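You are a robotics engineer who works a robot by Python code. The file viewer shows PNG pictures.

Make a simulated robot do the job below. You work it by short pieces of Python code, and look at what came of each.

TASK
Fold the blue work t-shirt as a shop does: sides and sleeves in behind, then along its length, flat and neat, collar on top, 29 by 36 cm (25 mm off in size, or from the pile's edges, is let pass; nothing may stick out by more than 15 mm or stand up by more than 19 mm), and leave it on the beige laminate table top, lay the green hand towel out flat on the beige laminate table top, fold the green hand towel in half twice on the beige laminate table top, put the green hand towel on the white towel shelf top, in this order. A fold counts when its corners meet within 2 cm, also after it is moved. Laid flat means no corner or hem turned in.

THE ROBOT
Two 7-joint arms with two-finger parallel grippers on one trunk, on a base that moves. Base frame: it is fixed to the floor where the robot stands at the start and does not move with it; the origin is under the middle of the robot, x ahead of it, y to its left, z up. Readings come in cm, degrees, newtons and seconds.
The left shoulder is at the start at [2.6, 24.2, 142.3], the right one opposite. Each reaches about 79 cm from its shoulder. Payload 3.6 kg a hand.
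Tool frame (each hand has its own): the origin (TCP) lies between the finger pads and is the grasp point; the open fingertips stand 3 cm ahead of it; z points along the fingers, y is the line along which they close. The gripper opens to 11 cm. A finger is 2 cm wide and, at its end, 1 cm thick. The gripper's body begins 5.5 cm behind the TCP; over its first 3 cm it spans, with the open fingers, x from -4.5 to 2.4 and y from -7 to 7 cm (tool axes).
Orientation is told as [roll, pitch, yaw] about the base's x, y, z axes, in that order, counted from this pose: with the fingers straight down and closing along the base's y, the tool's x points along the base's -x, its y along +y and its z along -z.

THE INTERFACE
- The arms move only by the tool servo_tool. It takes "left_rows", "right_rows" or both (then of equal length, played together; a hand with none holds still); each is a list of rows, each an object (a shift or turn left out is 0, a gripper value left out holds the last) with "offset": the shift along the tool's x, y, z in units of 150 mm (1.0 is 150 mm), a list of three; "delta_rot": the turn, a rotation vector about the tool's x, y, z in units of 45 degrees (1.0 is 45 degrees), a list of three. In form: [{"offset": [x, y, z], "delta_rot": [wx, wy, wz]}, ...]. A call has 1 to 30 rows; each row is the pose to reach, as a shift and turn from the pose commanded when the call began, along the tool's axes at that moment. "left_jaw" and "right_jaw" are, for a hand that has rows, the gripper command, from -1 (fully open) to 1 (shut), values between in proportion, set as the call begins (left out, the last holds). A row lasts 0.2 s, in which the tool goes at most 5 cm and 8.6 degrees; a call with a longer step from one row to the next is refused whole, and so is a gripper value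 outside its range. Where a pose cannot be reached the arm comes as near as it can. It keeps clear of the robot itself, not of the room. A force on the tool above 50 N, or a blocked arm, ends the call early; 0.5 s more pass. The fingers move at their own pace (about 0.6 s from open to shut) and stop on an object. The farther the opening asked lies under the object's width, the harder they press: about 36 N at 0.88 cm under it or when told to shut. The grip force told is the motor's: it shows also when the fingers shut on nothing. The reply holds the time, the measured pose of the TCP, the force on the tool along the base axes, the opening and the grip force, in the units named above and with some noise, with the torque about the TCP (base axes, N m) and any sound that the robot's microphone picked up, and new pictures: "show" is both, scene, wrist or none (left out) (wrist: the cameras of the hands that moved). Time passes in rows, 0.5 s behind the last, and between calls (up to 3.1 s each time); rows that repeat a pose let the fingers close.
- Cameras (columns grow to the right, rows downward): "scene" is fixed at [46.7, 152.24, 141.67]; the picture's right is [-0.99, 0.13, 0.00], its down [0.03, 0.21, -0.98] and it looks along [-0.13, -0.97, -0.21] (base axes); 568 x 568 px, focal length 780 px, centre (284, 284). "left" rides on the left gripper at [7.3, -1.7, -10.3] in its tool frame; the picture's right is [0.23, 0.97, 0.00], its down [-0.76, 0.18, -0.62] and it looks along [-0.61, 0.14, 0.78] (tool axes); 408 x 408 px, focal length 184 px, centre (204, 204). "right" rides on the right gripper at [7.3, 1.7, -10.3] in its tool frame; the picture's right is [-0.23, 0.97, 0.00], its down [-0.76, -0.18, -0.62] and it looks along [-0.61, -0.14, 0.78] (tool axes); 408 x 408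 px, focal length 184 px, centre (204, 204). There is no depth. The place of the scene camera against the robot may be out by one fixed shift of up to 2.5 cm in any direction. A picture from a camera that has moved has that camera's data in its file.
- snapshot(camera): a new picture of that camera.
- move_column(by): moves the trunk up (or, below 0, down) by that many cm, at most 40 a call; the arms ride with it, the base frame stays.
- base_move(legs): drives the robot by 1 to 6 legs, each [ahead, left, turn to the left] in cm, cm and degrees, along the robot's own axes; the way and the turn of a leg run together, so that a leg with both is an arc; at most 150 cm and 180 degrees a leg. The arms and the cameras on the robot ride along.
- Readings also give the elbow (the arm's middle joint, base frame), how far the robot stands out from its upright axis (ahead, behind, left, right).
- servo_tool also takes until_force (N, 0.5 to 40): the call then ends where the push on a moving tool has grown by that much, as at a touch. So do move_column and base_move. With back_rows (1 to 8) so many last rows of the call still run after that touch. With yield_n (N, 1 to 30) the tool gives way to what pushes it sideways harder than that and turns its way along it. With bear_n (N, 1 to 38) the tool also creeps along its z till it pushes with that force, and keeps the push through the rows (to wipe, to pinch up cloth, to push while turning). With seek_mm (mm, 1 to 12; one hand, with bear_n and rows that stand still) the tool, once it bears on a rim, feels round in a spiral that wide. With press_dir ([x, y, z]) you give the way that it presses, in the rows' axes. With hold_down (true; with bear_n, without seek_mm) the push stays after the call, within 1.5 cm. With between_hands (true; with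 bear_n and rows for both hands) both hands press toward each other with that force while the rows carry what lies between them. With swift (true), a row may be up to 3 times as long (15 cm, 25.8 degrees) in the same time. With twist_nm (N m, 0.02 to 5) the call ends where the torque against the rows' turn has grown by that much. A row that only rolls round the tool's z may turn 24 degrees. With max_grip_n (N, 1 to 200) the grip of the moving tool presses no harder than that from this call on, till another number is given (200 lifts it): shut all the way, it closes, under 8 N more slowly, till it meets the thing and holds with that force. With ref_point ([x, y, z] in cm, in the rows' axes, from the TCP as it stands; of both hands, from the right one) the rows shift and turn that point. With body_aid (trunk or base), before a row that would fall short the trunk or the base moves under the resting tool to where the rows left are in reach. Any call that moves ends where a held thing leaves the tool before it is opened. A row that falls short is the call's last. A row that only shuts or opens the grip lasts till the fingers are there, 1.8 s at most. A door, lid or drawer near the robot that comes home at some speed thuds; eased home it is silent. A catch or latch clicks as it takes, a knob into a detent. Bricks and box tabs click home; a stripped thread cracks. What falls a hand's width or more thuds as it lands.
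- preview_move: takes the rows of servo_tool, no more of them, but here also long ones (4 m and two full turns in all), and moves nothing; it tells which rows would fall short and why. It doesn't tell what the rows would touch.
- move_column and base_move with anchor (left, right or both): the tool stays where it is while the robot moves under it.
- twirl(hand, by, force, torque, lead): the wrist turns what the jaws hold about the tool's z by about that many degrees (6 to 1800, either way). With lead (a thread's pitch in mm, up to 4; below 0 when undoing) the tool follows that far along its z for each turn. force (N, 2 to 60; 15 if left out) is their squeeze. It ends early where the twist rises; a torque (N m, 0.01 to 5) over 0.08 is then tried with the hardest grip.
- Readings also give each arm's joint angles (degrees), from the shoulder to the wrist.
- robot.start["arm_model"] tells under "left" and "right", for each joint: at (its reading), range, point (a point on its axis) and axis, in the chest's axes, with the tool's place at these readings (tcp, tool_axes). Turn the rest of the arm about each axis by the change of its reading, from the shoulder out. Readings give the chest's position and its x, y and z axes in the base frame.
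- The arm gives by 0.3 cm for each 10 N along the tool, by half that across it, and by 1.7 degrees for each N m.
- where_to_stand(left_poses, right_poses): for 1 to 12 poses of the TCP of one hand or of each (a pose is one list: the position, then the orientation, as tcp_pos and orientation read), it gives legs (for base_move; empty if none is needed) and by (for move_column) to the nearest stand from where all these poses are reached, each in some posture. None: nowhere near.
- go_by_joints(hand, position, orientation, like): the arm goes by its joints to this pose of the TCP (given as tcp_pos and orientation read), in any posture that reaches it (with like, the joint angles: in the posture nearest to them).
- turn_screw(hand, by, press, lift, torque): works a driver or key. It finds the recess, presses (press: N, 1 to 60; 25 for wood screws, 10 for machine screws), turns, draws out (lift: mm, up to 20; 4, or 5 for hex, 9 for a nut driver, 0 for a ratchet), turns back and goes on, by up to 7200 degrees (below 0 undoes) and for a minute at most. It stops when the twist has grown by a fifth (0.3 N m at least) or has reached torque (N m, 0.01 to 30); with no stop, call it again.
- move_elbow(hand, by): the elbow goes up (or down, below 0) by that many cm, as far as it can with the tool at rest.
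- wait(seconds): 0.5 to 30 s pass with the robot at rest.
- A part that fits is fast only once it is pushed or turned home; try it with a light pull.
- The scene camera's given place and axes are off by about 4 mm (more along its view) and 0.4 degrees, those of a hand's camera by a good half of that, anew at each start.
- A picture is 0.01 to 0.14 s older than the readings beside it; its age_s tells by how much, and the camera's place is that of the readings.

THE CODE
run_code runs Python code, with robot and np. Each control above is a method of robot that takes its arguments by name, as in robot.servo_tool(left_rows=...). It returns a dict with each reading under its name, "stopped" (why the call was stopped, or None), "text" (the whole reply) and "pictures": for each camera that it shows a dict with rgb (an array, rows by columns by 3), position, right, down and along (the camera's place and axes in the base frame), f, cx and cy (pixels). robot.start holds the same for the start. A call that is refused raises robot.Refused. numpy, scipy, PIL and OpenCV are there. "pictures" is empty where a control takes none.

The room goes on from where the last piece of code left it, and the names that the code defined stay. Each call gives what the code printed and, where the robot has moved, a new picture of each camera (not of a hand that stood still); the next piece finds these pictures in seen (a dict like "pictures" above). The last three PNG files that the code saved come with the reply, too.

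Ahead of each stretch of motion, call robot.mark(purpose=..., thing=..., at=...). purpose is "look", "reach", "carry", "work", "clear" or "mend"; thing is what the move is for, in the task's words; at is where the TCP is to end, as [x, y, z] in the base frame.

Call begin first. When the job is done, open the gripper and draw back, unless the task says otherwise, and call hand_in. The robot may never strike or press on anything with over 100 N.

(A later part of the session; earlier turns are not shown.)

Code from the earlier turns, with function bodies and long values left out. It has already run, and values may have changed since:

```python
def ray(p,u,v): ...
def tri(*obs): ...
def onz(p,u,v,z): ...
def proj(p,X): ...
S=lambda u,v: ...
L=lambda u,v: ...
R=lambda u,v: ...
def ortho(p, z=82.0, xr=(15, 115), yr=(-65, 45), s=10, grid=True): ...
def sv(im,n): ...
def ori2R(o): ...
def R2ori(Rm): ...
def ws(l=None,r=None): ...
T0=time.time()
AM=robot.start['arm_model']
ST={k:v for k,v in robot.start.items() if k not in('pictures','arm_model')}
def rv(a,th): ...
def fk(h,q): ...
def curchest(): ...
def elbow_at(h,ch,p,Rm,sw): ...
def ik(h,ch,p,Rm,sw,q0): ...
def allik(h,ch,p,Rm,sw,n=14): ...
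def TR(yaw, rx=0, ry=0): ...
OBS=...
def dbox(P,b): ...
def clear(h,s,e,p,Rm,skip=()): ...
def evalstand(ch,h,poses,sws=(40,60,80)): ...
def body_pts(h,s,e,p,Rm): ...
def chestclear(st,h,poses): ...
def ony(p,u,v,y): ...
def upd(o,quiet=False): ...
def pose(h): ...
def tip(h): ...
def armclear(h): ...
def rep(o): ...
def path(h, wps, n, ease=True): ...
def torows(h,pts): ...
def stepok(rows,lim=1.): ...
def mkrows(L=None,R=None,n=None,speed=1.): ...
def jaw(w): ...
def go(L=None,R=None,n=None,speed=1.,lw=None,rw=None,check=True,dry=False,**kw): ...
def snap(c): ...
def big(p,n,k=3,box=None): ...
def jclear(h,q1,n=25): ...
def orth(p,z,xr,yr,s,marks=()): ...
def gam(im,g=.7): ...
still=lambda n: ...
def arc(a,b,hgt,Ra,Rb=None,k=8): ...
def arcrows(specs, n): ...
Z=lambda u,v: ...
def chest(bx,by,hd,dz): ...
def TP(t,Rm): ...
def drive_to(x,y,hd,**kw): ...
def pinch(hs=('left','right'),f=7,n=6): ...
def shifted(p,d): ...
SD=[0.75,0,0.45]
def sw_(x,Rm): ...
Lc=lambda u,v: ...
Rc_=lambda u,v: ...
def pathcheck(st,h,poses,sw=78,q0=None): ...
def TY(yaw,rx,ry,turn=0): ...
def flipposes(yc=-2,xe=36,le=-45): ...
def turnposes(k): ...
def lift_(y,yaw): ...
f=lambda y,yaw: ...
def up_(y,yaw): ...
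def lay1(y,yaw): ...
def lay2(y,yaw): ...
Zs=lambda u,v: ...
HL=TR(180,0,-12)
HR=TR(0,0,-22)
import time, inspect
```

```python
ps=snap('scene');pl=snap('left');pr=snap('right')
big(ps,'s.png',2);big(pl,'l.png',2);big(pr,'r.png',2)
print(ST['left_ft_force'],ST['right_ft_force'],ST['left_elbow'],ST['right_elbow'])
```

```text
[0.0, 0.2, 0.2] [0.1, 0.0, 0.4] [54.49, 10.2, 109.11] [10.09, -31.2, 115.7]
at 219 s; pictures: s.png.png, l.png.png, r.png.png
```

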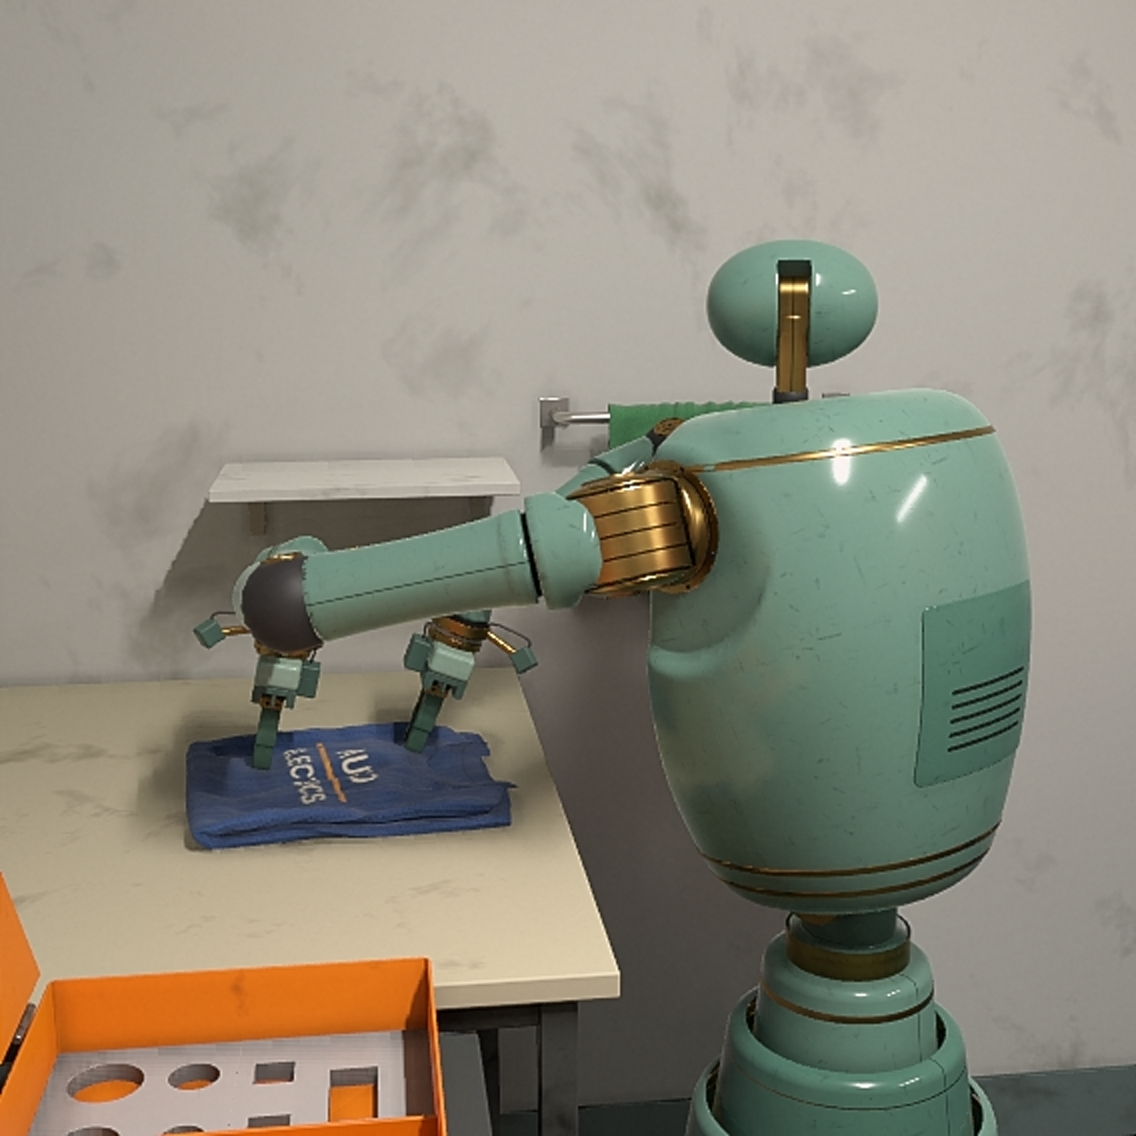

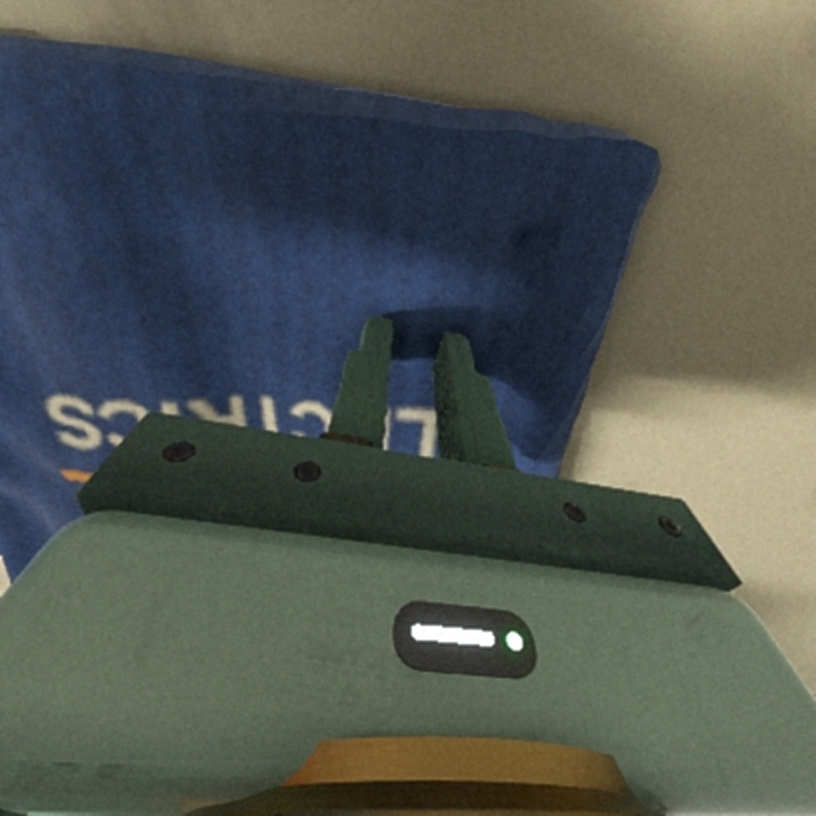

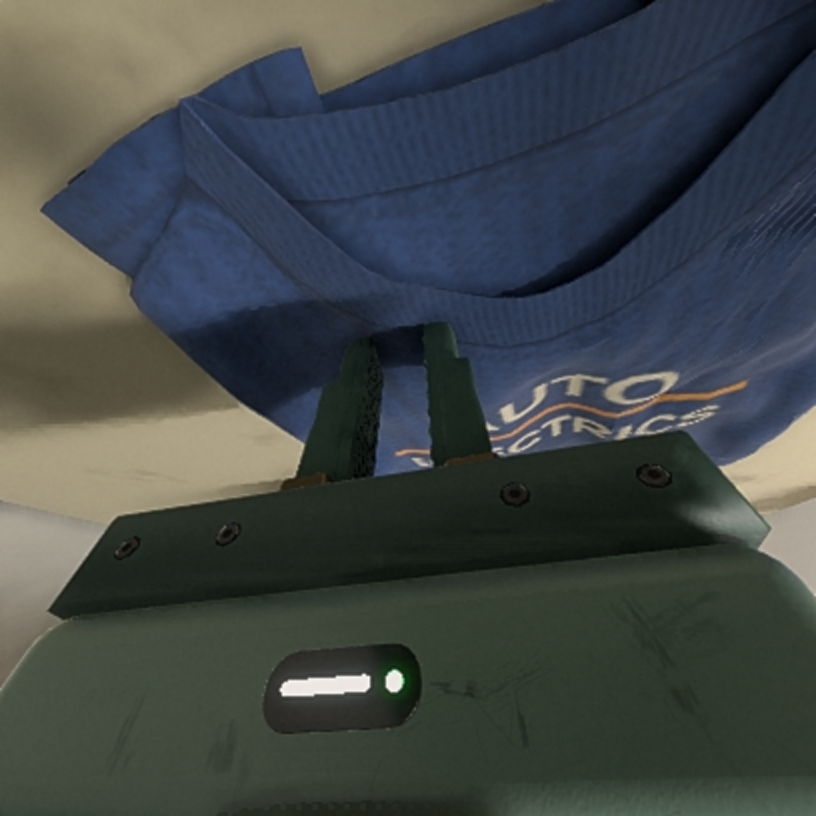

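```python
robot.mark(purpose='carry',thing='blue work t-shirt',at=[51.5,-28.5,86])
o=upd(robot.servo_tool(left_rows=still(7),right_rows=still(7),bear_n=5))
print(tip('left'),tip('right'))
```

```text
t 220.6 stopped: None base [0.42, 8.81, -54.5] chest [3.77, 3.8, 115.99]
  left tip [ 60.1 -18.5  83.6] ori [0.0, 12.2, -180.0] F [-1.0, 0.2, 2.7] w 1.97 0.1 q [82, 46, -82, 86, 98, -102, -53] el [ 54.  10. 109.] (15.7, 'shelf')
  right tip [ 43.4 -20.5  83.5] ori [0.1, -22.0, 0.0] F [-0.2, -0.1, 0.8] w 1.97 0.0 q [101, -12, -115, 72, 100, -56, 51] el [ 10. -31. 115.] (8.8, 'shelf')
   ["left joints allow a turn about the tool's z of: [120.0, -220.0]", "right joints allow a turn about the tool's z of: [130.0, -220.0]"]
[ 60.1 -18.5  83.6] [ 43.4 -20.5  83.5]
at 221 s; pictures: scene, right, left
```

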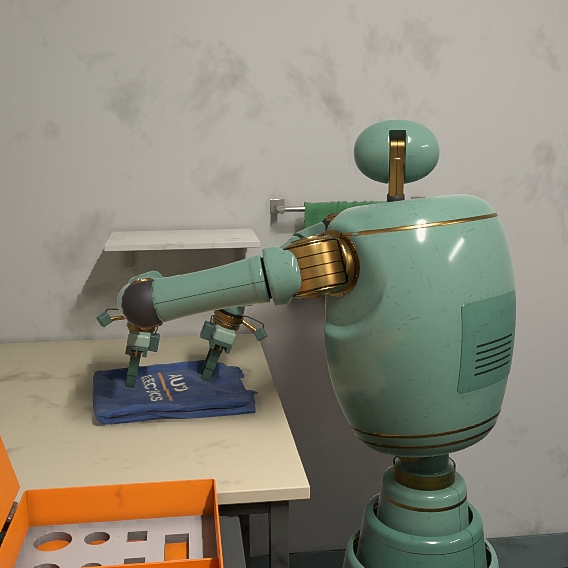

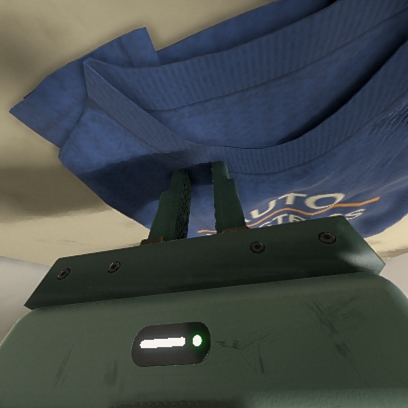

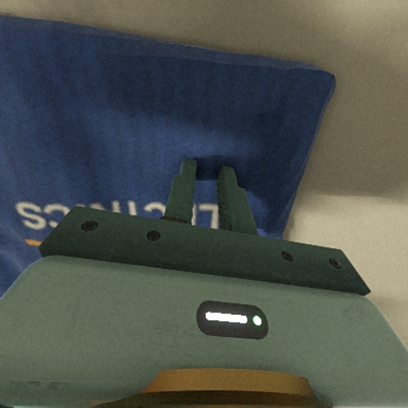

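```python
o=upd(robot.servo_tool(left_rows=still(7),right_rows=still(7),bear_n=6))
print(tip('left'),tip('right'))
```

```text
t 225.9 stopped: None base [0.42, 8.81, -54.5] chest [3.72, 3.83, 116.0]
  left tip [ 60.1 -18.5  83.5] ori [0.1, 12.2, -180.0] F [-1.6, 0.6, 5.0] w 1.97 0.1 q [82, 46, -82, 86, 97, -102, -54] el [ 54.  10. 109.] (15.7, 'shelf')
  right tip [ 43.5 -20.4  83.1] ori [0.0, -22.0, 0.0] F [-0.1, -0.5, 4.4] w 1.97 0.0 q [100, -13, -115, 72, 99, -56, 51] el [ 11. -31. 115.] (8.9, 'shelf')
   ["left joints allow a turn about the tool's z of: [120.0, -220.0]", "right joints allow a turn about the tool's z of: [130.0, -220.0]"]
[ 60.1 -18.5  83.5] [ 43.5 -20.4  83.1]
at 226 s; pictures: scene, right
```

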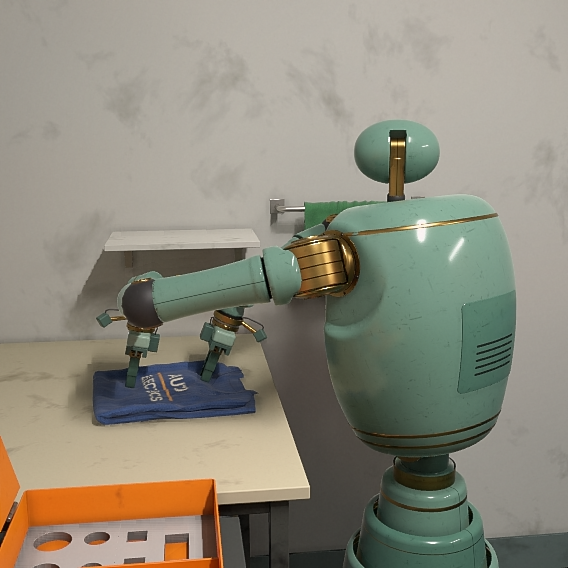

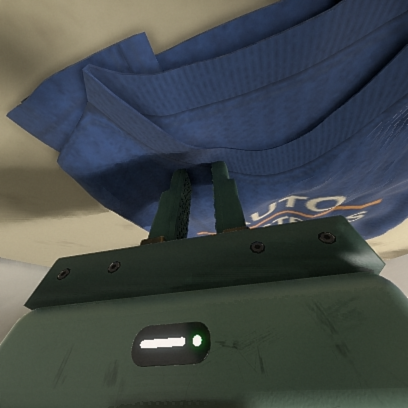

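```python
pl0=snap('left');pr0=snap('right')
o=go(L=[(tip('left')+[0,-4,0],HL)],R=[(tip('right')+[0,-4,0],HR)],n=5,bear_n=5.5)
pl1=snap('left');pr1=snap('right')
sv(np.vstack([np.hstack([pl0['rgb'],pl1['rgb']]),np.hstack([pr0['rgb'],pr1['rgb']])]),'cmp')
```

```text
t 227.6 stopped: None base [0.42, 8.81, -54.5] chest [3.73, 3.89, 115.98]
  left tip [ 60.2 -22.4  83.5] ori [-0.2, 11.7, 179.9] F [-0.2, 1.7, 4.8] w 1.97 0.1 q [83, 38, -82, 75, 98, -102, -56] el [ 53.   6. 108.] (11.8, 'shelf')
  right tip [ 43.6 -24.3  83.1] ori [0.1, -22.2, 0.1] F [0.2, 1.3, 5.3] w 1.94 0.0 q [98, -9, -113, 68, 101, -56, 43] el [  9. -32. 114.] (6.6, 'shelf')
   ["left joints allow a turn about the tool's z of: [110.0, -230.0]", "right joints allow a turn about the tool's z of: [150.0, -210.0]"]
at 228 s; pictures: scene, right, left, cmp.png
```

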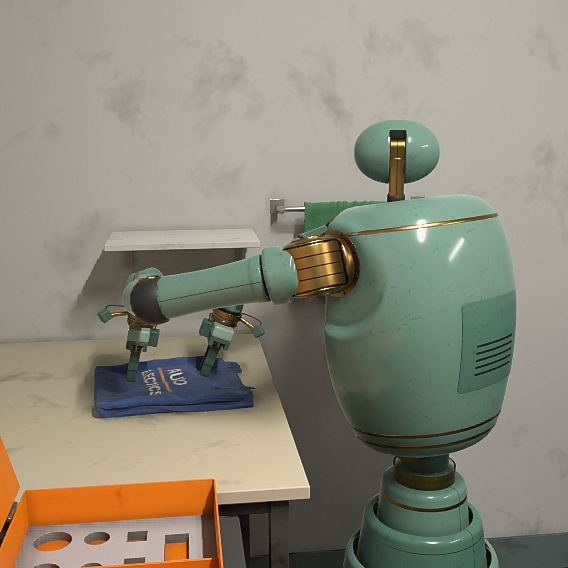

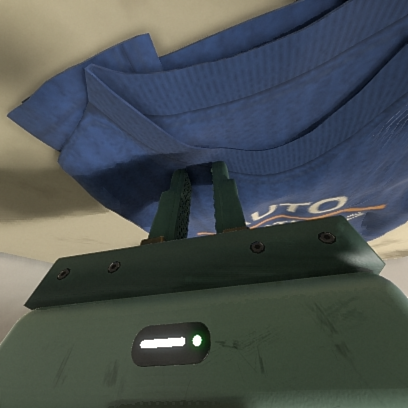

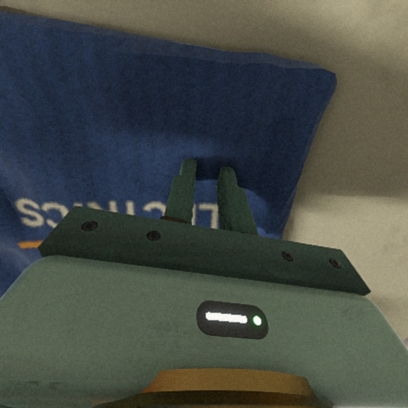

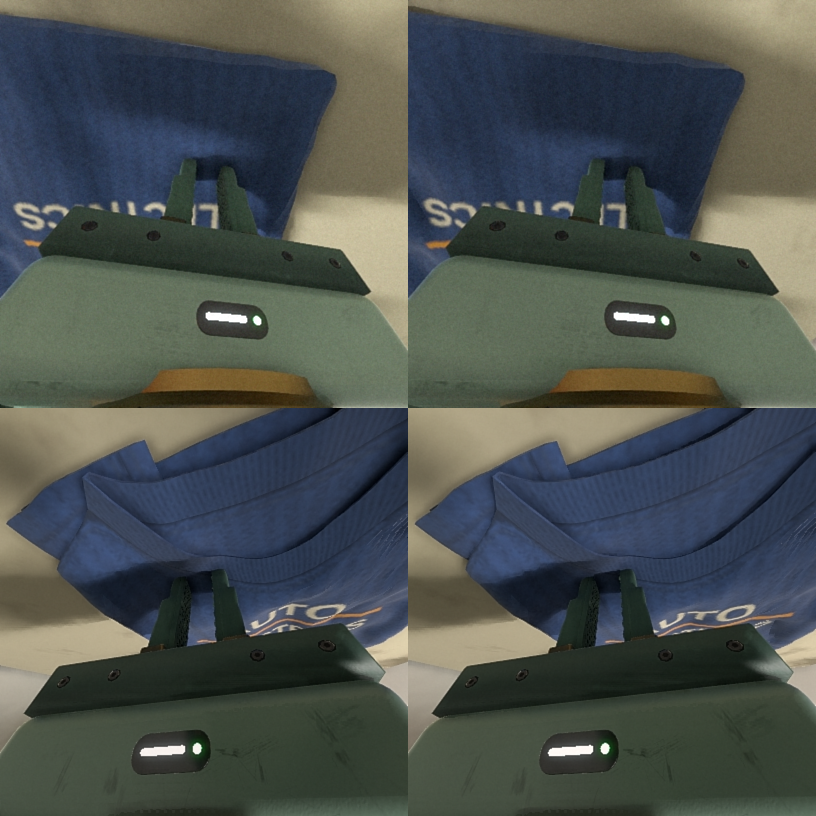

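```python
o=go(L=[(tip('left')+[0,-4.7,0],HL)],R=[(tip('right')+[0,-4.2,0],HR)],n=5,bear_n=5.5)
ps=snap('scene');big(ps,'s',4,(60,290,320,470))
```

```text
t 229.1 stopped: None base [0.42, 8.81, -54.4] chest [3.72, 3.88, 115.98]
  left tip [ 60.2 -27.1  83.5] ori [-0.2, 12.1, -180.0] F [-0.1, 1.8, 5.7] w 1.97 0.0 q [84, 28, -81, 61, 96, -102, -61] el [ 51.   1. 108.] (7.5, 'shelf')
  right tip [ 43.6 -28.6  83.1] ori [-0.1, -21.9, 0.1] F [0.9, 1.4, 5.2] w 1.94 0.0 q [97, -7, -111, 63, 104, -58, 35] el [  8. -33. 113.] (4.2, 'shelf')
   ["left joints allow a turn about the tool's z of: [110.0, -230.0]", "right joints allow a turn about the tool's z of: [160.0, -200.0]"]
at 229 s; pictures: scene, right, left, s.png
```

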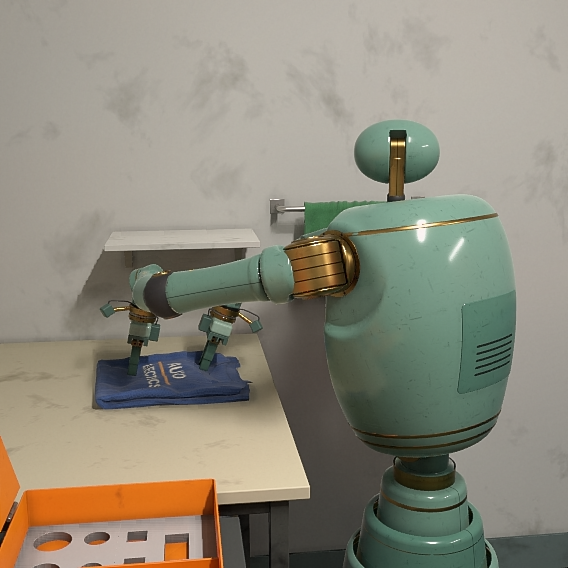

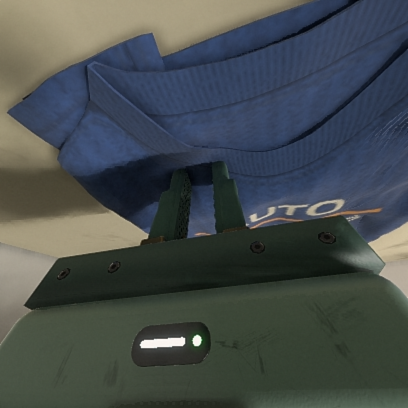

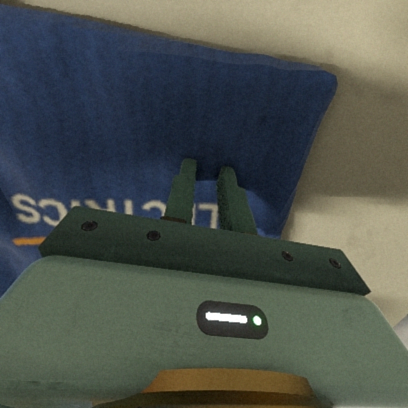

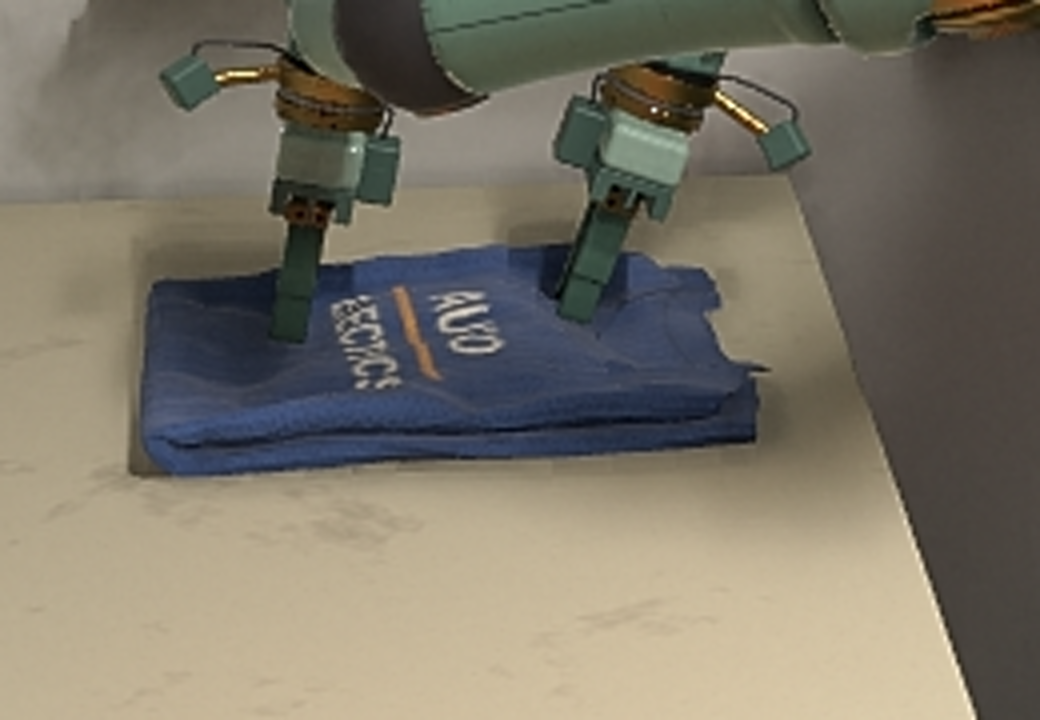

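```python
robot.mark(purpose='clear',thing='blue work t-shirt',at=[54,-12,100])
L=[(tip('left')+[0,0.2,3],HL),(np.array([57,-20,92.]),HL),(np.array([52,-14,97.]),TR(180,0,-12))]
R=[(tip('right')+[-0.5,0.2,3],HR),(np.array([39,-24,92.]),HR),(np.array([31,-22,97.]),TR(0,0,-22))]
o=go(L=L,R=R,n=9)
ps=snap('scene');big(ps,'s',4,(60,290,320,470))
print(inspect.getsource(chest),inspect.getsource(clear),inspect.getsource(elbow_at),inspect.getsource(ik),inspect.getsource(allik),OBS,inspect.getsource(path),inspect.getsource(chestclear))
print(AM['left']['range'],AM['right']['range'],ST['trunk travel left (down, up)'])
```

```text
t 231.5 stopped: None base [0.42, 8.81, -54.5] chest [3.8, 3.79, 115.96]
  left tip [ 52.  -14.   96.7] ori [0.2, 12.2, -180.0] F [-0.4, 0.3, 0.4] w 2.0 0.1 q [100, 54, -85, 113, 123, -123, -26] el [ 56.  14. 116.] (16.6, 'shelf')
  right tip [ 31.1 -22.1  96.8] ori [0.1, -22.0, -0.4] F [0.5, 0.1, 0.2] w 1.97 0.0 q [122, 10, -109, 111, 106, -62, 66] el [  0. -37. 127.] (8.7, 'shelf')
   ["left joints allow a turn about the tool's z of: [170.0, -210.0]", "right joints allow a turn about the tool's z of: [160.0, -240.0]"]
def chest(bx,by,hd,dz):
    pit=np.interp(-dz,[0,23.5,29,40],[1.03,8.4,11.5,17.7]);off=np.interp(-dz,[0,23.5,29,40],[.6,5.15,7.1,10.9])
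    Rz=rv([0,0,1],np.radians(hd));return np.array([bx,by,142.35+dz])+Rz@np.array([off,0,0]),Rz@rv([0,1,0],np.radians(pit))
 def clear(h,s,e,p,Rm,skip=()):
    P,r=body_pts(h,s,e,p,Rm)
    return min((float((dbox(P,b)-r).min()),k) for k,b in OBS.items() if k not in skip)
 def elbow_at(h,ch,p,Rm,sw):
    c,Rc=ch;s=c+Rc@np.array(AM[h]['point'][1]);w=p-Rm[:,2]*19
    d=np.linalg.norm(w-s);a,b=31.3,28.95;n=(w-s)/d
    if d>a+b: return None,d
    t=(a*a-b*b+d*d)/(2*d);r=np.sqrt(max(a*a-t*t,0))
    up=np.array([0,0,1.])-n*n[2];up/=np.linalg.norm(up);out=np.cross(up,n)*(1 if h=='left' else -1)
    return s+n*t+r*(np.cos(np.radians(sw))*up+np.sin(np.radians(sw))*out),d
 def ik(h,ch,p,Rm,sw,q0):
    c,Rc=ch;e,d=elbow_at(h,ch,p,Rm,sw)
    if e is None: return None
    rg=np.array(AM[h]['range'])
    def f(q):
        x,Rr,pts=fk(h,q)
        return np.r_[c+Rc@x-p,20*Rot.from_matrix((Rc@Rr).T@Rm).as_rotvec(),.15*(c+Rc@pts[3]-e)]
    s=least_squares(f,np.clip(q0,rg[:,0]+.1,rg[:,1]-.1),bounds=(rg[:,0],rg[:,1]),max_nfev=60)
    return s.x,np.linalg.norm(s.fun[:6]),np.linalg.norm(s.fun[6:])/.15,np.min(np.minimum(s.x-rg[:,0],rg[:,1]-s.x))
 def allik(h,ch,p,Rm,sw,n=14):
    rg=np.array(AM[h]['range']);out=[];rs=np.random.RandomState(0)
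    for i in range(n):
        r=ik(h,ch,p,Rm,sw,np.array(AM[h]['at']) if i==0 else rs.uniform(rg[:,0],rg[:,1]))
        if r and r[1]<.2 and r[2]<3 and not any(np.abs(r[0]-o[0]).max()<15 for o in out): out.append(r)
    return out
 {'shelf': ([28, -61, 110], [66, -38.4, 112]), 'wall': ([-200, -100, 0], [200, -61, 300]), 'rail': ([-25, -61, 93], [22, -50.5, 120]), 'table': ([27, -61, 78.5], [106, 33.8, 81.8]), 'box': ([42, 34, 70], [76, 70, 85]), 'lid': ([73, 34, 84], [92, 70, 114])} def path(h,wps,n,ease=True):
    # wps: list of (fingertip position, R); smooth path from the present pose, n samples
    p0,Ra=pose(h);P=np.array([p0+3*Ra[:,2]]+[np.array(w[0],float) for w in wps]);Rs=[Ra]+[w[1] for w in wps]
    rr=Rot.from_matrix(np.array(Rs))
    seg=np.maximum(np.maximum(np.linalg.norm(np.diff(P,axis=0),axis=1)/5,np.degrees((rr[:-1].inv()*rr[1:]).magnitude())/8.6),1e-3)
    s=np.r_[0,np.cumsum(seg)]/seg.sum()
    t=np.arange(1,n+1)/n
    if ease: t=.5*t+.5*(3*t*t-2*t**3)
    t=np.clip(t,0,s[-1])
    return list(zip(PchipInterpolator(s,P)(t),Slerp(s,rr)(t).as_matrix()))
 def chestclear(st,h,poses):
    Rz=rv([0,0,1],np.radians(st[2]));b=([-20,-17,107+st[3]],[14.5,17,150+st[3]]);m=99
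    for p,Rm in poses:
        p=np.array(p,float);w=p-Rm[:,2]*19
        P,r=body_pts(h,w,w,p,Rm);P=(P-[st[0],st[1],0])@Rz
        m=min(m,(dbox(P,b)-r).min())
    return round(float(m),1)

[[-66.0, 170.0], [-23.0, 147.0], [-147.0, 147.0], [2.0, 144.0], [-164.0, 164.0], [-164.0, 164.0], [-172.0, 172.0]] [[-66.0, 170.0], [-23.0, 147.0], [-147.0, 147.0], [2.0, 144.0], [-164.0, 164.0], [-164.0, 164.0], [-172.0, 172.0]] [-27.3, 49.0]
at 231 s; pictures: scene, right, left, s.png
```

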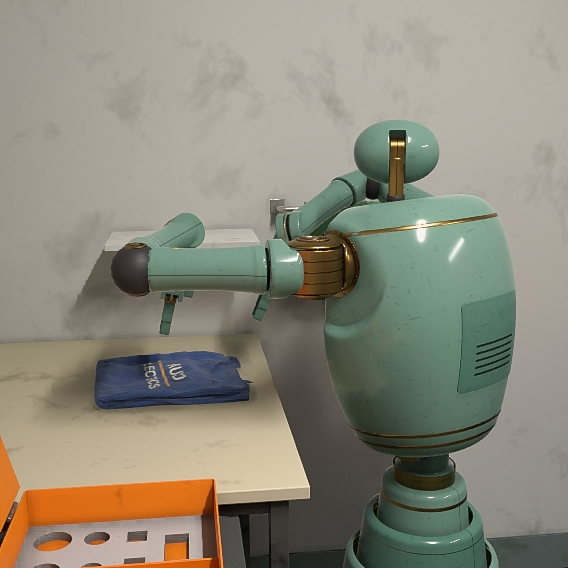

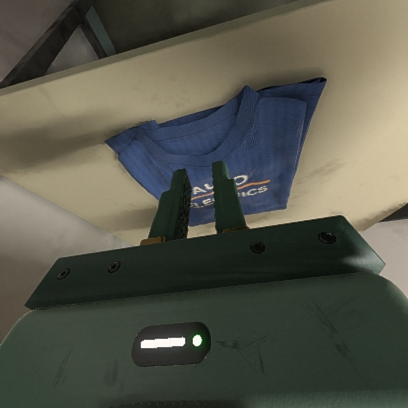

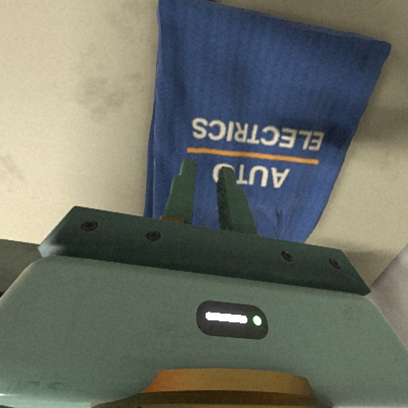

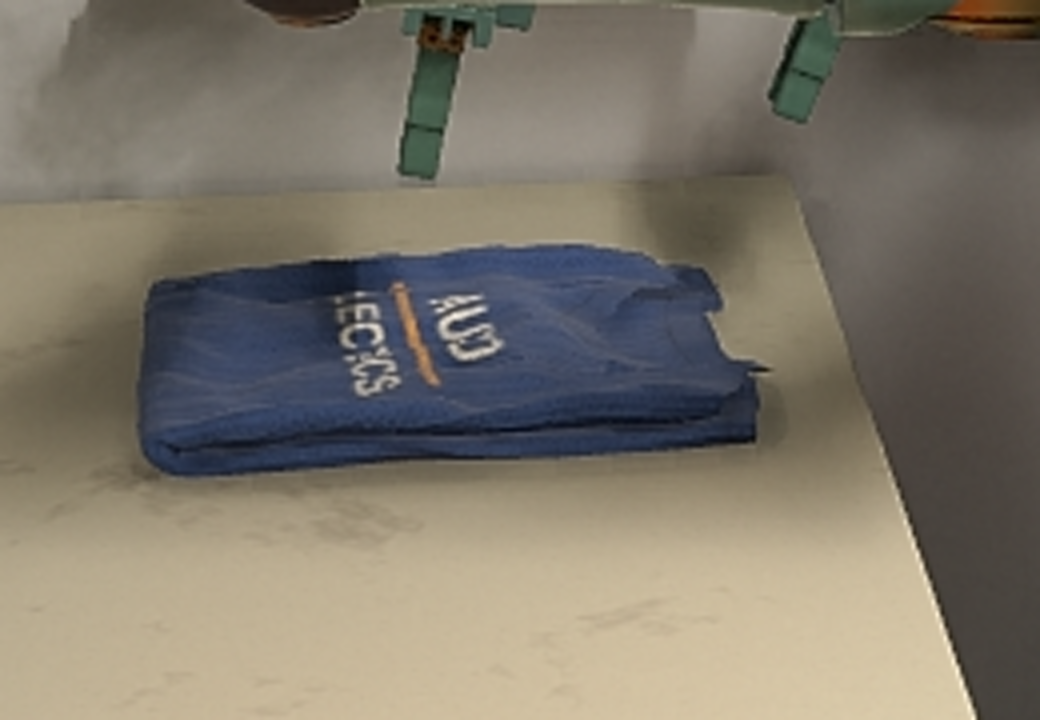

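```python
pl=snap('left');pr=snap('right')
a=orth(pl,84.0,(25,75),(-45,0),14);b=orth(pr,83.5,(25,75),(-45,0),14)
sv(np.hstack([a,b]),'o')
def RG(h,pitch,hd=-90,toe=0):
    # edge grip: fingers along heading hd, pitched up by pitch, closing in the vertical plane, camera outside
    return rv([0,0,1],np.radians(hd+(toe if h=='right' else -toe)))@TR(270 if h=='left' else 90,0,-90-pitch)
for st in [(0,12,-90,-27),(-3,18,-90,-27),(-5,12,-90,-27),(-5,18,-90,-35),(0,5,-90,-10)]:
  for pit in (45,60):
    for h,x in(('left',12.5),('right',-10.5)):
        for sw in (70,100,130):
            p,Rm=TP([x,-53,98],RG(h,pit))
            r=allik(h,chest(*st),p,Rm,sw,n=5)
            e,d=elbow_at(h,chest(*st),p,Rm,sw)
            if e is None: print(st,pit,h,'far',d);break
            ch=chest(*st);s=ch[0]+ch[1]@np.array(AM[h]['point'][1])
            print(st,pit,h,sw,round(d),e.round(),clear(h,s,e,p,Rm,('rail',)),[(x[0].round().tolist(),round(x[3])) for x in r])
```

```text
(0, 12, -90, -27) 45 left 70 54 [ 30. -24. 102.] (5.692517388157455, 'table') [([77.0, 15.0, -120.0, 65.0, -15.0, -126.0, 93.0], 27)]
(0, 12, -90, -27) 45 left 100 54 [ 31. -20.  96.] (4.097096925977398, 'table') [([62.0, 19.0, -90.0, 65.0, 62.0, 103.0, -169.0], 3), ([62.0, 19.0, -90.0, 65.0, -53.0, -103.0, 76.0], 42)]
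(0, 12, -90, -27) 45 left 130 54 [ 30. -16.  91.] (2.0049503418497974, 'table') [([46.0, 14.0, -60.0, 65.0, 46.0, 82.0, -158.0], 14), ([46.0, 14.0, -59.0, 65.0, -88.0, -82.0, 69.0], 37)]
(0, 12, -90, -27) 45 right 70 54 [-28. -24. 102.] (9.242640687119291, 'wall') [([77.0, 11.0, -121.0, 63.0, -13.0, -127.0, 93.0], 26)]
(0, 12, -90, -27) 45 right 100 54 [-30. -21.  96.] (9.242640687119291, 'wall') [([63.0, 16.0, -91.0, 63.0, 63.0, 104.0, -170.0], 2), ([63.0, 16.0, -91.0, 63.0, -51.0, -104.0, 75.0], 39)]
(0, 12, -90, -27) 45 right 130 54 [-28. -16.  91.] (9.242640687119291, 'wall') [([48.0, 12.0, -62.0, 63.0, 46.0, 83.0, -160.0], 12), ([48.0, 12.0, -62.0, 63.0, -86.0, -83.0, 68.0], 35)]
(0, 12, -90, -27) 60 left 70 59 [ 23. -22.  98.] (4.727085879433485, 'table') [([69.0, 2.0, -118.0, 31.0, 65.0, 133.0, -165.0], 7), ([69.0, 2.0, -118.0, 31.0, -17.0, -133.0, 113.0], 25)]
(0, 12, -90, -27) 60 left 100 59 [ 23. -21.  96.] (4.727085879433485, 'table') [([62.0, 4.0, -89.0, 31.0, 44.0, 120.0, -159.0], 13), ([62.0, 4.0, -89.0, 31.0, -54.0, -120.0, 103.0], 27)]
(0, 12, -90, -27) 60 left 130 59 [ 22. -19.  94.] (4.727085879433485, 'table') [([54.0, 1.0, -59.0, 31.0, 22.0, 108.0, -150.0], 22), ([54.0, 1.0, -59.0, 31.0, -89.0, -108.0, 100.0], 24)]
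(0, 12, -90, -27) 60 right 70 60 [-20. -22.  97.] (6.169872981077809, 'wall') [([68.0, -3.0, -119.0, 26.0, 68.0, 131.0, -163.0], 9), ([68.0, -2.0, -119.0, 26.0, -16.0, -131.0, 112.0], 21)]
(0, 12, -90, -27) 60 right 100 60 [-21. -21.  96.] (6.169872981077809, 'wall') [([62.0, -1.0, -90.0, 26.0, 45.0, 121.0, -158.0], 14), ([62.0, -1.0, -90.0, 26.0, -52.0, -121.0, 104.0], 22)]
(0, 12, -90, -27) 60 right 130 60 [-20. -19.  94.] (6.169872981077809, 'wall') [([56.0, -2.0, -61.0, 26.0, 22.0, 111.0, -151.0], 21), ([56.0, -2.0, -61.0, 26.0, -86.0, -111.0, 101.0], 21)]
(-3, 18, -90, -27) 45 left 70 58 [ 24. -18. 100.] (5.692517388157455, 'table') [([75.0, 10.0, -116.0, 43.0, 84.0, 110.0, -154.0], 18), ([75.0, 10.0, -116.0, 43.0, -25.0, -110.0, 97.0], 31)]
(-3, 18, -90, -27) 45 left 100 58 [ 25. -16.  97.] (5.692517388157455, 'table') [([64.0, 12.0, -86.0, 43.0, 63.0, 95.0, -150.0], 22), ([64.0, 12.0, -86.0, 43.0, -60.0, -95.0, 87.0], 35)]
(-3, 18, -90, -27) 45 left 130 58 [ 23. -13.  94.] (5.692517388157455, 'table') [([54.0, 9.0, -56.0, 43.0, 40.0, 81.0, -142.0], 30), ([54.0, 9.0, -56.0, 43.0, -94.0, -81.0, 84.0], 32)]
(-3, 18, -90, -27) 45 right 70 60 [-22. -17.  99.] (9.242640687119291, 'wall') [([72.0, -5.0, -120.0, 28.0, -21.0, -107.0, 96.0], 18)]
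(-3, 18, -90, -27) 45 right 100 60 [-23. -16.  97.] (9.242640687119291, 'wall') [([66.0, -3.0, -91.0, 27.0, 67.0, 98.0, -151.0], 20), ([66.0, -3.0, -91.0, 28.0, -54.0, -98.0, 89.0], 20)]
(-3, 18, -90, -27) 45 right 130 60 [-22. -15.  96.] (9.242640687119291, 'wall') [([59.0, -5.0, -62.0, 27.0, 41.0, 88.0, -146.0], 18), ([59.0, -5.0, -62.0, 28.0, -87.0, -88.0, 86.0], 18)]
(-3, 18, -90, -27) 60 left far 63.6166571206397
(-3, 18, -90, -27) 60 right far 65.18672463546709
(-5, 12, -90, -27) 45 left 70 53 [ 29. -23. 102.] (5.692517388157455, 'table') [([76.0, 22.0, -117.0, 68.0, 72.0, 123.0, -172.0], 0), ([77.0, 22.0, -118.0, 68.0, -21.0, -124.0, 94.0], 29)]
(-5, 12, -90, -27) 45 left 100 53 [ 30. -19.  96.] (4.431481575487984, 'table') [([59.0, 25.0, -85.0, 69.0, 61.0, 99.0, -164.0], 8), ([59.0, 25.0, -85.0, 68.0, -58.0, -99.0, 77.0], 48)]
(-5, 12, -90, -27) 45 left 130 53 [ 27. -14.  91.] (2.4331173715672243, 'table') [([43.0, 20.0, -54.0, 69.0, 44.0, 77.0, -152.0], 20), ([43.0, 20.0, -54.0, 68.0, -93.0, -77.0, 72.0], 43)]
(-5, 12, -90, -27) 45 right 70 56 [-28. -24. 101.] (9.242640687119291, 'wall') [([77.0, 3.0, -123.0, 56.0, -9.0, -127.0, 92.0], 24)]
(-5, 12, -90, -27) 45 right 100 56 [-30. -21.  96.] (9.242640687119291, 'wall') [([64.0, 7.0, -95.0, 56.0, -47.0, -107.0, 75.0], 30)]
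(-5, 12, -90, -27) 45 right 130 56 [-29. -18.  92.] (9.242640687119291, 'wall') [([51.0, 5.0, -66.0, 56.0, -82.0, -87.0, 68.0], 28)]
(-5, 12, -90, -27) 60 left 70 59 [ 22. -23.  98.] (4.727085879433485, 'table') [([70.0, 10.0, -115.0, 38.0, 60.0, 134.0, -165.0], 7), ([70.0, 10.0, -115.0, 38.0, -20.0, -134.0, 114.0], 30)]
(-5, 12, -90, -27) 60 left 100 59 [ 23. -20.  95.] (4.727085879433485, 'table') [([60.0, 12.0, -85.0, 38.0, 42.0, 118.0, -156.0], 16), ([60.0, 12.0, -85.0, 38.0, -59.0, -118.0, 103.0], 35)]
(-5, 12, -90, -27) 60 left 130 59 [ 21. -18.  93.] (4.727085879433485, 'table') [([52.0, 9.0, -55.0, 38.0, 21.0, 104.0, -146.0], 26), ([52.0, 9.0, -55.0, 38.0, -94.0, -104.0, 100.0], 32)]
(-5, 12, -90, -27) 60 right far 61.121194486898936
(-5, 18, -90, -35) 45 left 70 51 [ 30. -21.  99.] (5.372026906578492, 'table') [([91.0, 25.0, -117.0, 75.0, 83.0, 114.0, -170.0], 2), ([91.0, 25.0, -117.0, 75.0, -22.0, -114.0, 85.0], 30)]
(-5, 18, -90, -35) 45 left 100 51 [ 31. -17.  92.] (1.918420222768888, 'table') [([72.0, 28.0, -83.0, 75.0, 71.0, 90.0, -165.0], 7), ([72.0, 28.0, -83.0, 75.0, -56.0, -90.0, 68.0], 51)]
(-5, 18, -90, -35) 45 left 130 51 [ 28. -13.  85.] (-2.2367321792183446, 'table') [([54.0, 21.0, -51.0, 75.0, 55.0, 66.0, -155.0], 17), ([54.0, 21.0, -51.0, 75.0, -88.0, -66.0, 61.0], 44)]
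(-5, 18, -90, -35) 45 right 70 54 [-30. -23.  98.] (9.242640687119291, 'wall') [([91.0, 7.0, -119.0, 64.0, -12.0, -118.0, 82.0], 28)]
(-5, 18, -90, -35) 45 right 100 54 [-32. -20.  92.] (9.242640687119291, 'wall') [([76.0, 10.0, -91.0, 64.0, -47.0, -97.0, 65.0], 33)]
(-5, 18, -90, -35) 45 right 130 54 [-30. -17.  86.] (9.242640687119291, 'wall') [([62.0, 7.0, -63.0, 64.0, -80.0, -76.0, 56.0], 30)]
(-5, 18, -90, -35) 60 left 70 57 [ 25. -22.  95.] (4.727085879433485, 'table') [([85.0, 15.0, -115.0, 51.0, 68.0, 125.0, -165.0], 7), ([85.0, 15.0, -115.0, 51.0, -25.0, -125.0, 102.0], 32)]
(-5, 18, -90, -35) 60 left 100 57 [ 26. -19.  91.] (2.5044278358105476, 'table') [([73.0, 17.0, -84.0, 51.0, 51.0, 105.0, -156.0], 16), ([73.0, 17.0, -84.0, 51.0, -62.0, -105.0, 90.0], 40)]
(-5, 18, -90, -35) 60 left 130 57 [ 24. -16.  87.] (0.5693598084526537, 'table') [([61.0, 13.0, -53.0, 51.0, 31.0, 89.0, -145.0], 27), ([61.0, 13.0, -53.0, 51.0, -97.0, -89.0, 87.0], 36)]
(-5, 18, -90, -35) 60 right 70 59 [-24. -21.  94.] (6.169872981077809, 'wall') [([83.0, -5.0, -119.0, 31.0, 78.0, 121.0, -164.0], 8), ([83.0, -5.0, -119.0, 31.0, -19.0, -121.0, 99.0], 18)]
(-5, 18, -90, -35) 60 right 100 59 [-24. -20.  92.] (6.169872981077809, 'wall') [([75.0, -3.0, -90.0, 31.0, 55.0, 109.0, -160.0], 12), ([75.0, -3.0, -90.0, 31.0, -54.0, -109.0, 91.0], 20)]
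(-5, 18, -90, -35) 60 right 130 59 [-24. -18.  89.] (6.169872981077809, 'wall') [([68.0, -5.0, -62.0, 31.0, 31.0, 98.0, -153.0], 18), ([68.0, -5.0, -62.0, 31.0, -89.0, -98.0, 87.0], 18)]
(0, 5, -90, -10) 45 left far 63.68192257046403
(0, 5, -90, -10) 45 right far 64.07801234991791
(0, 5, -90, -10) 60 left far 69.15431220462253
(0, 5, -90, -10) 60 right far 69.5196836877754
at 231 s; pictures: o.png
```

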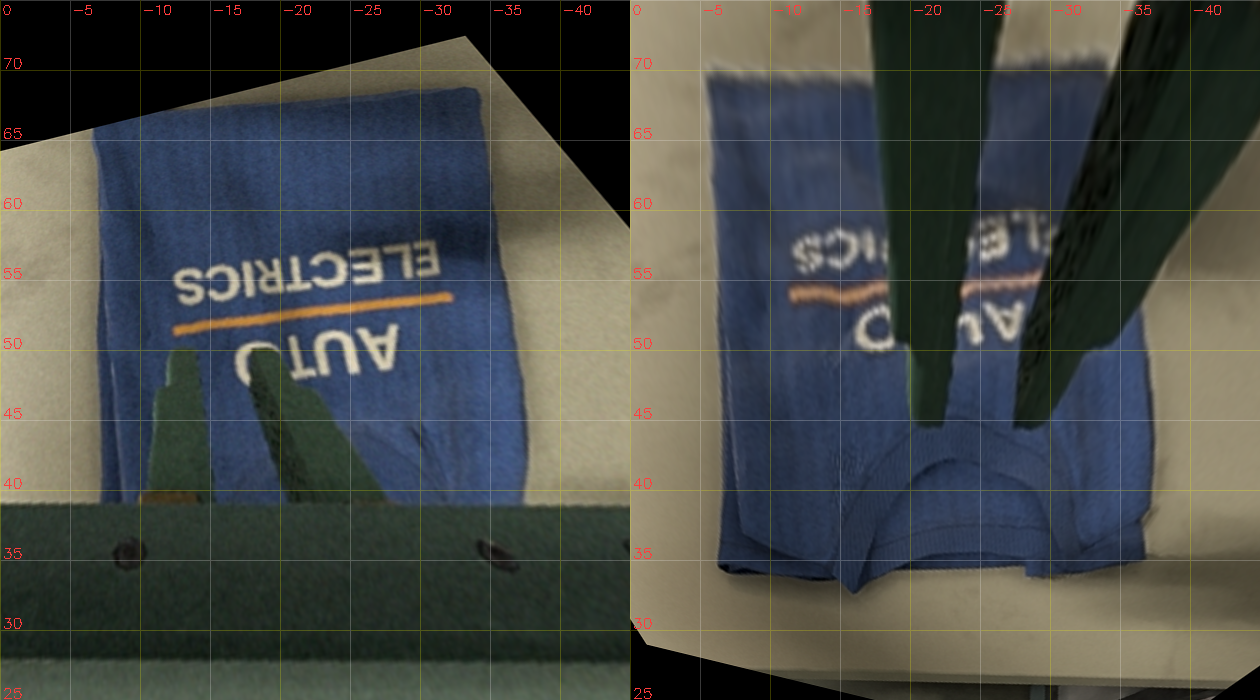

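```python
ps=snap('scene');pss=shifted(ps,SD)
big(pr,'r',5,(90,60,340,200));big(ps,'s',12,(200,340,270,410))
print('collar tip',tri((pss,252.2,382.3),(pr,249,85.5)))
print('hem +y',tri((pss,248.8,400),(pr,326,78.5)))
print('hem -y',tri((pss,236.5,356.8),(pr,105.5,138)))
```

```text
collar tip (array([ 32.7, -15.7,  83.5]), [0.04, 0.04])
hem +y (array([34.5, -6.1, 83. ]), [0.16, 0.16])
hem -y (array([ 34.8, -36.6,  83.2]), [0.04, 0.04])
at 231 s; pictures: r.png, s.png
```

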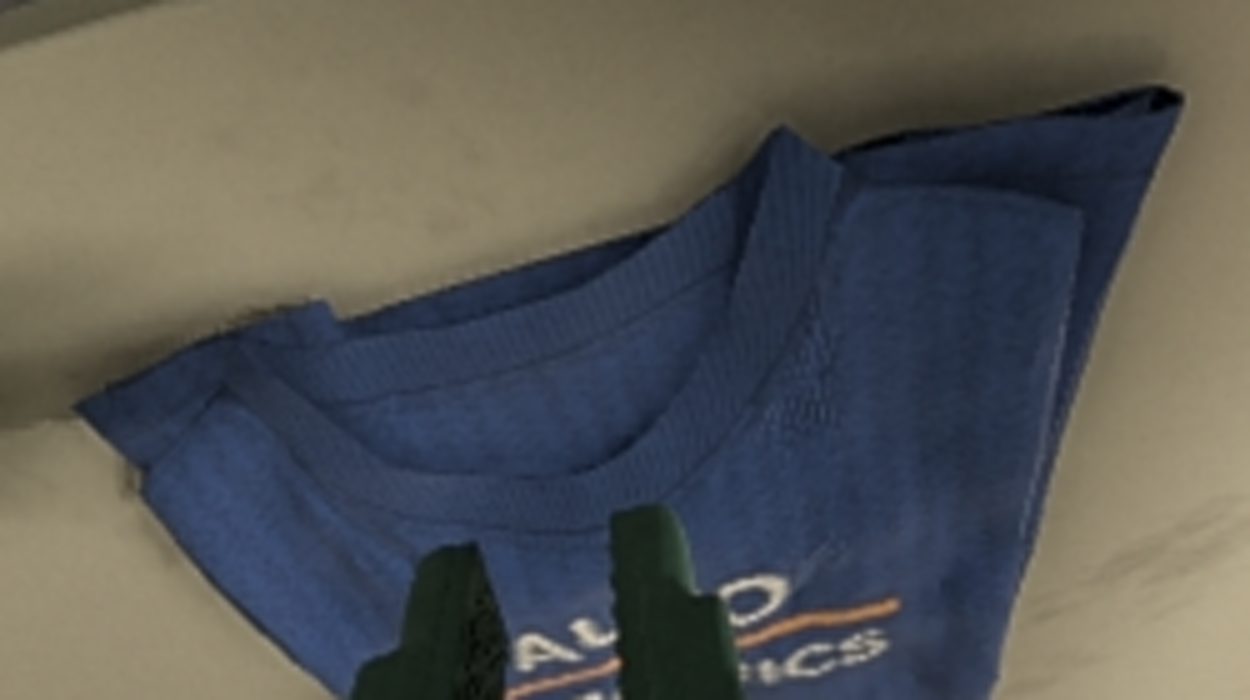

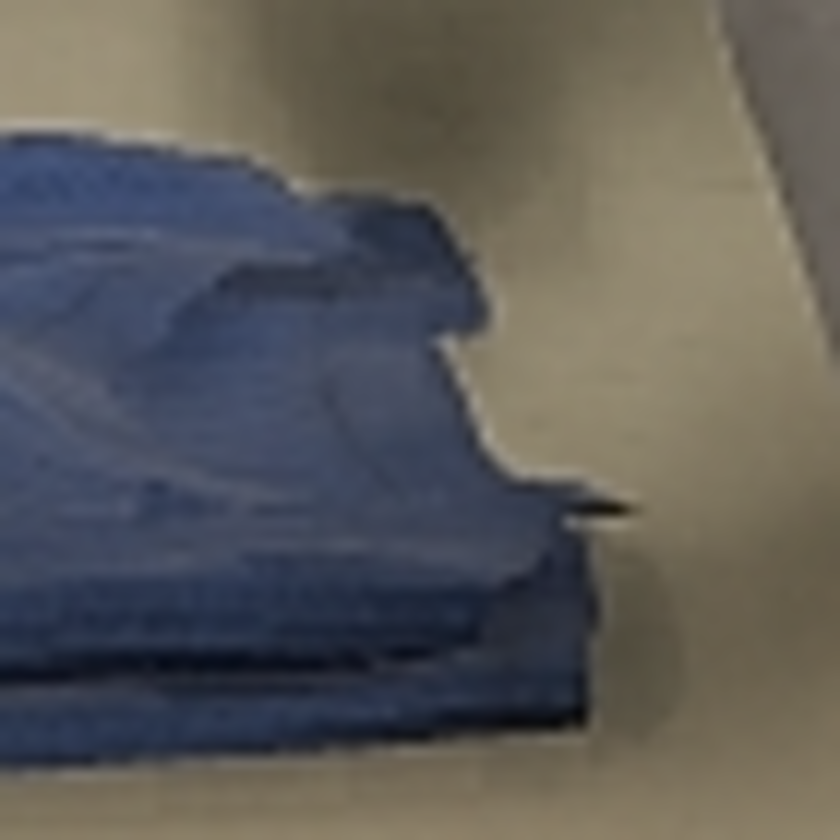

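```python
def rb(a,l,z,st=None):
    bx,by,hd=ST['robot x, y, heading'] if st is None else st[:3]
    return rv([0,0,1],np.radians(hd))@np.array([a,l,z],float)+[bx,by,0]
hd=ST['robot x, y, heading'][2]
Lw=[(rb(54,14.5,101),RG('left',5,hd))];Rw=[(rb(54,-9,101),RG('right',5,hd))]
st=(0.42,8.81,hd,-26.5)
for h,w in(('left',Lw),('right',Rw)):
    print(w[0][0],pathcheck(st,h,[TP(*x) for x in path(h,w,8)],75))
go(L=Lw,R=Rw,dry=True)
# clearance through the turn
S1=(-2,13,-90,-26.5)
for t in np.linspace(0,1,6):
    s=tuple(np.array(st)*(1-t)+np.array(S1)*t)
    print(s,[pathcheck(s,h,[TP(rb(54,l,101,s),RG(h,5,s[2]))],75) for h,l in(('left',14.5),('right',-9))])
```

```text
[ 43.6 -26.7 101. ] [(36, 'j4:25', 's17', 'c25'), (32, 'j4:18', 's17', 'c22'), (29, 'j4:10', 's18', 'c18'), (26, 'j4:5', 's18', 'c15'), (25, 'j4:2', 's19', 'c13'), (26, 'j4:4', 's19', 'c12'), (28, 'j4:9', 's18', 'c12'), (31, 'j4:14', 's18', 'c12')]
[ 24.5 -40.4 101. ] [(38, 'j4:30', 'r7', 'c17'), (36, 'j4:26', 'r7', 'c15'), (34, 'j4:21', 'r6', 'c13'), (32, 'j4:17', 'r6', 'c11'), (31, 'j4:15', 'r5', 'c10'), (31, 'j4:15', 'r5', 'c11'), (32, 'j4:16', 'r4', 'c11'), (33, 'j4:19', 'r4', 'c12')]
PREVIEW: 15 every row is in reach
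(np.float64(0.42), np.float64(8.81), np.float64(-54.5), np.float64(-26.5)) [[(31, 'j4:14', 's18', 'c12')], [(33, 'j4:19', 'r4', 'c12')]]
(np.float64(-0.064), np.float64(9.648000000000001), np.float64(-61.6), np.float64(-26.500000000000004)) [[(31, 'j4:14', 's15', 'c12')], [(33, 'j4:19', 'r6', 'c12')]]
(np.float64(-0.548), np.float64(10.486), np.float64(-68.69999999999999), np.float64(-26.5)) [[(31, 'j4:14', 's12', 'c12')], [(33, 'j4:19', 'r8', 'c12')]]
(np.float64(-1.0320000000000003), np.float64(11.324), np.float64(-75.8), np.float64(-26.5)) [[(31, 'j4:14', 's11', 'c12')], [(33, 'j4:19', 'r12', 'c12')]]
(np.float64(-1.516), np.float64(12.162), np.float64(-82.89999999999999), np.float64(-26.5)) [[(31, 'j4:14', 's13', 'c12')], [(33, 'j4:19', 'r16', 'c12')]]
(np.float64(-2.0), np.float64(13.0), np.float64(-90.0), np.float64(-26.5)) [[(31, 'j4:14', 's12', 'c12')], [(33, 'j4:19', 'r17', 'c12')]]
at 231 s; pictures: scene
```

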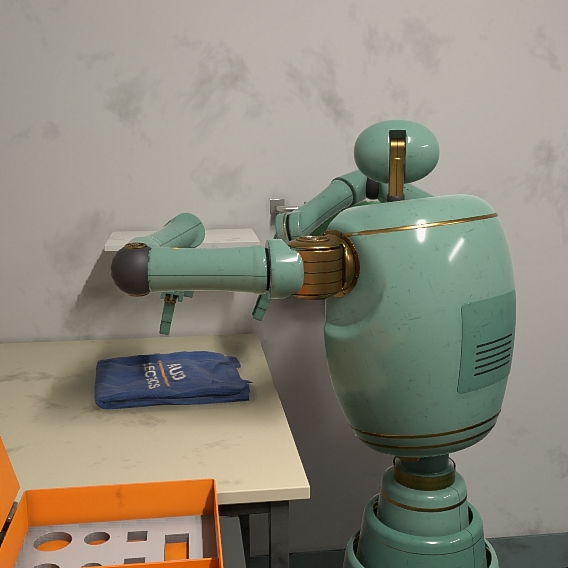

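```python
robot.mark(purpose='reach',thing='green hand towel',at=[12.5,-51,96])
Lw=[(rb(56,14.5,100),RG('left',5,hd))];Rw=[(rb(56,-6,100),RG('right',5,hd))]
o=go(L=Lw,R=Rw,lw=4.5,rw=4.5)
if o['stopped'] is None and armclear('right')[0]>2:
    o=drive_to(-2,14,-90)
```

```text
t 234.9 stopped: None base [0.42, 8.81, -54.4] chest [3.83, 3.69, 115.85]
  left tip [ 44.8 -28.4 100. ] ori [94.9, 0.0, -144.2] F [0.1, -0.3, 0.1] w 4.48 0.1 q [61, 41, -84, 125, -10, -99, 31] el [ 51.  11. 100.] (16.6, 'shelf')
  right tip [ 28.1 -40.3 100. ] ori [-94.9, 0.0, 35.6] F [0.2, 0.0, 0.4] w 4.46 0.1 q [114, 2, -141, 118, 60, -141, 108] el [  4. -36. 121.] (8.5, 'shelf')
   ["left joints allow a turn about the tool's z of: [270.0, -230.0]", "right joints allow a turn about the tool's z of: [200.0, -280.0]"]
t 237.0 stopped: None base [-2.36, 13.82, -89.6] chest [-2.23, 7.57, 115.85]
  left tip [ 12.1 -42.5  99.9] ori [94.7, 0.0, 179.7] F [0.4, -0.1, 0.0] w 4.48 0.0 q [61, 42, -84, 125, -10, -99, 31] el [ 40. -14. 100.] (15.5, 'rail')
  right tip [ -8.4 -42.3  99.9] ori [-94.7, 0.0, -0.3] F [0.5, -0.1, 0.4] w 4.46 0.1 q [114, 2, -141, 118, 60, -141, 108] el [-26. -25. 121.] (15.8, 'rail')
at 237 s; pictures: scene, right, left
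```

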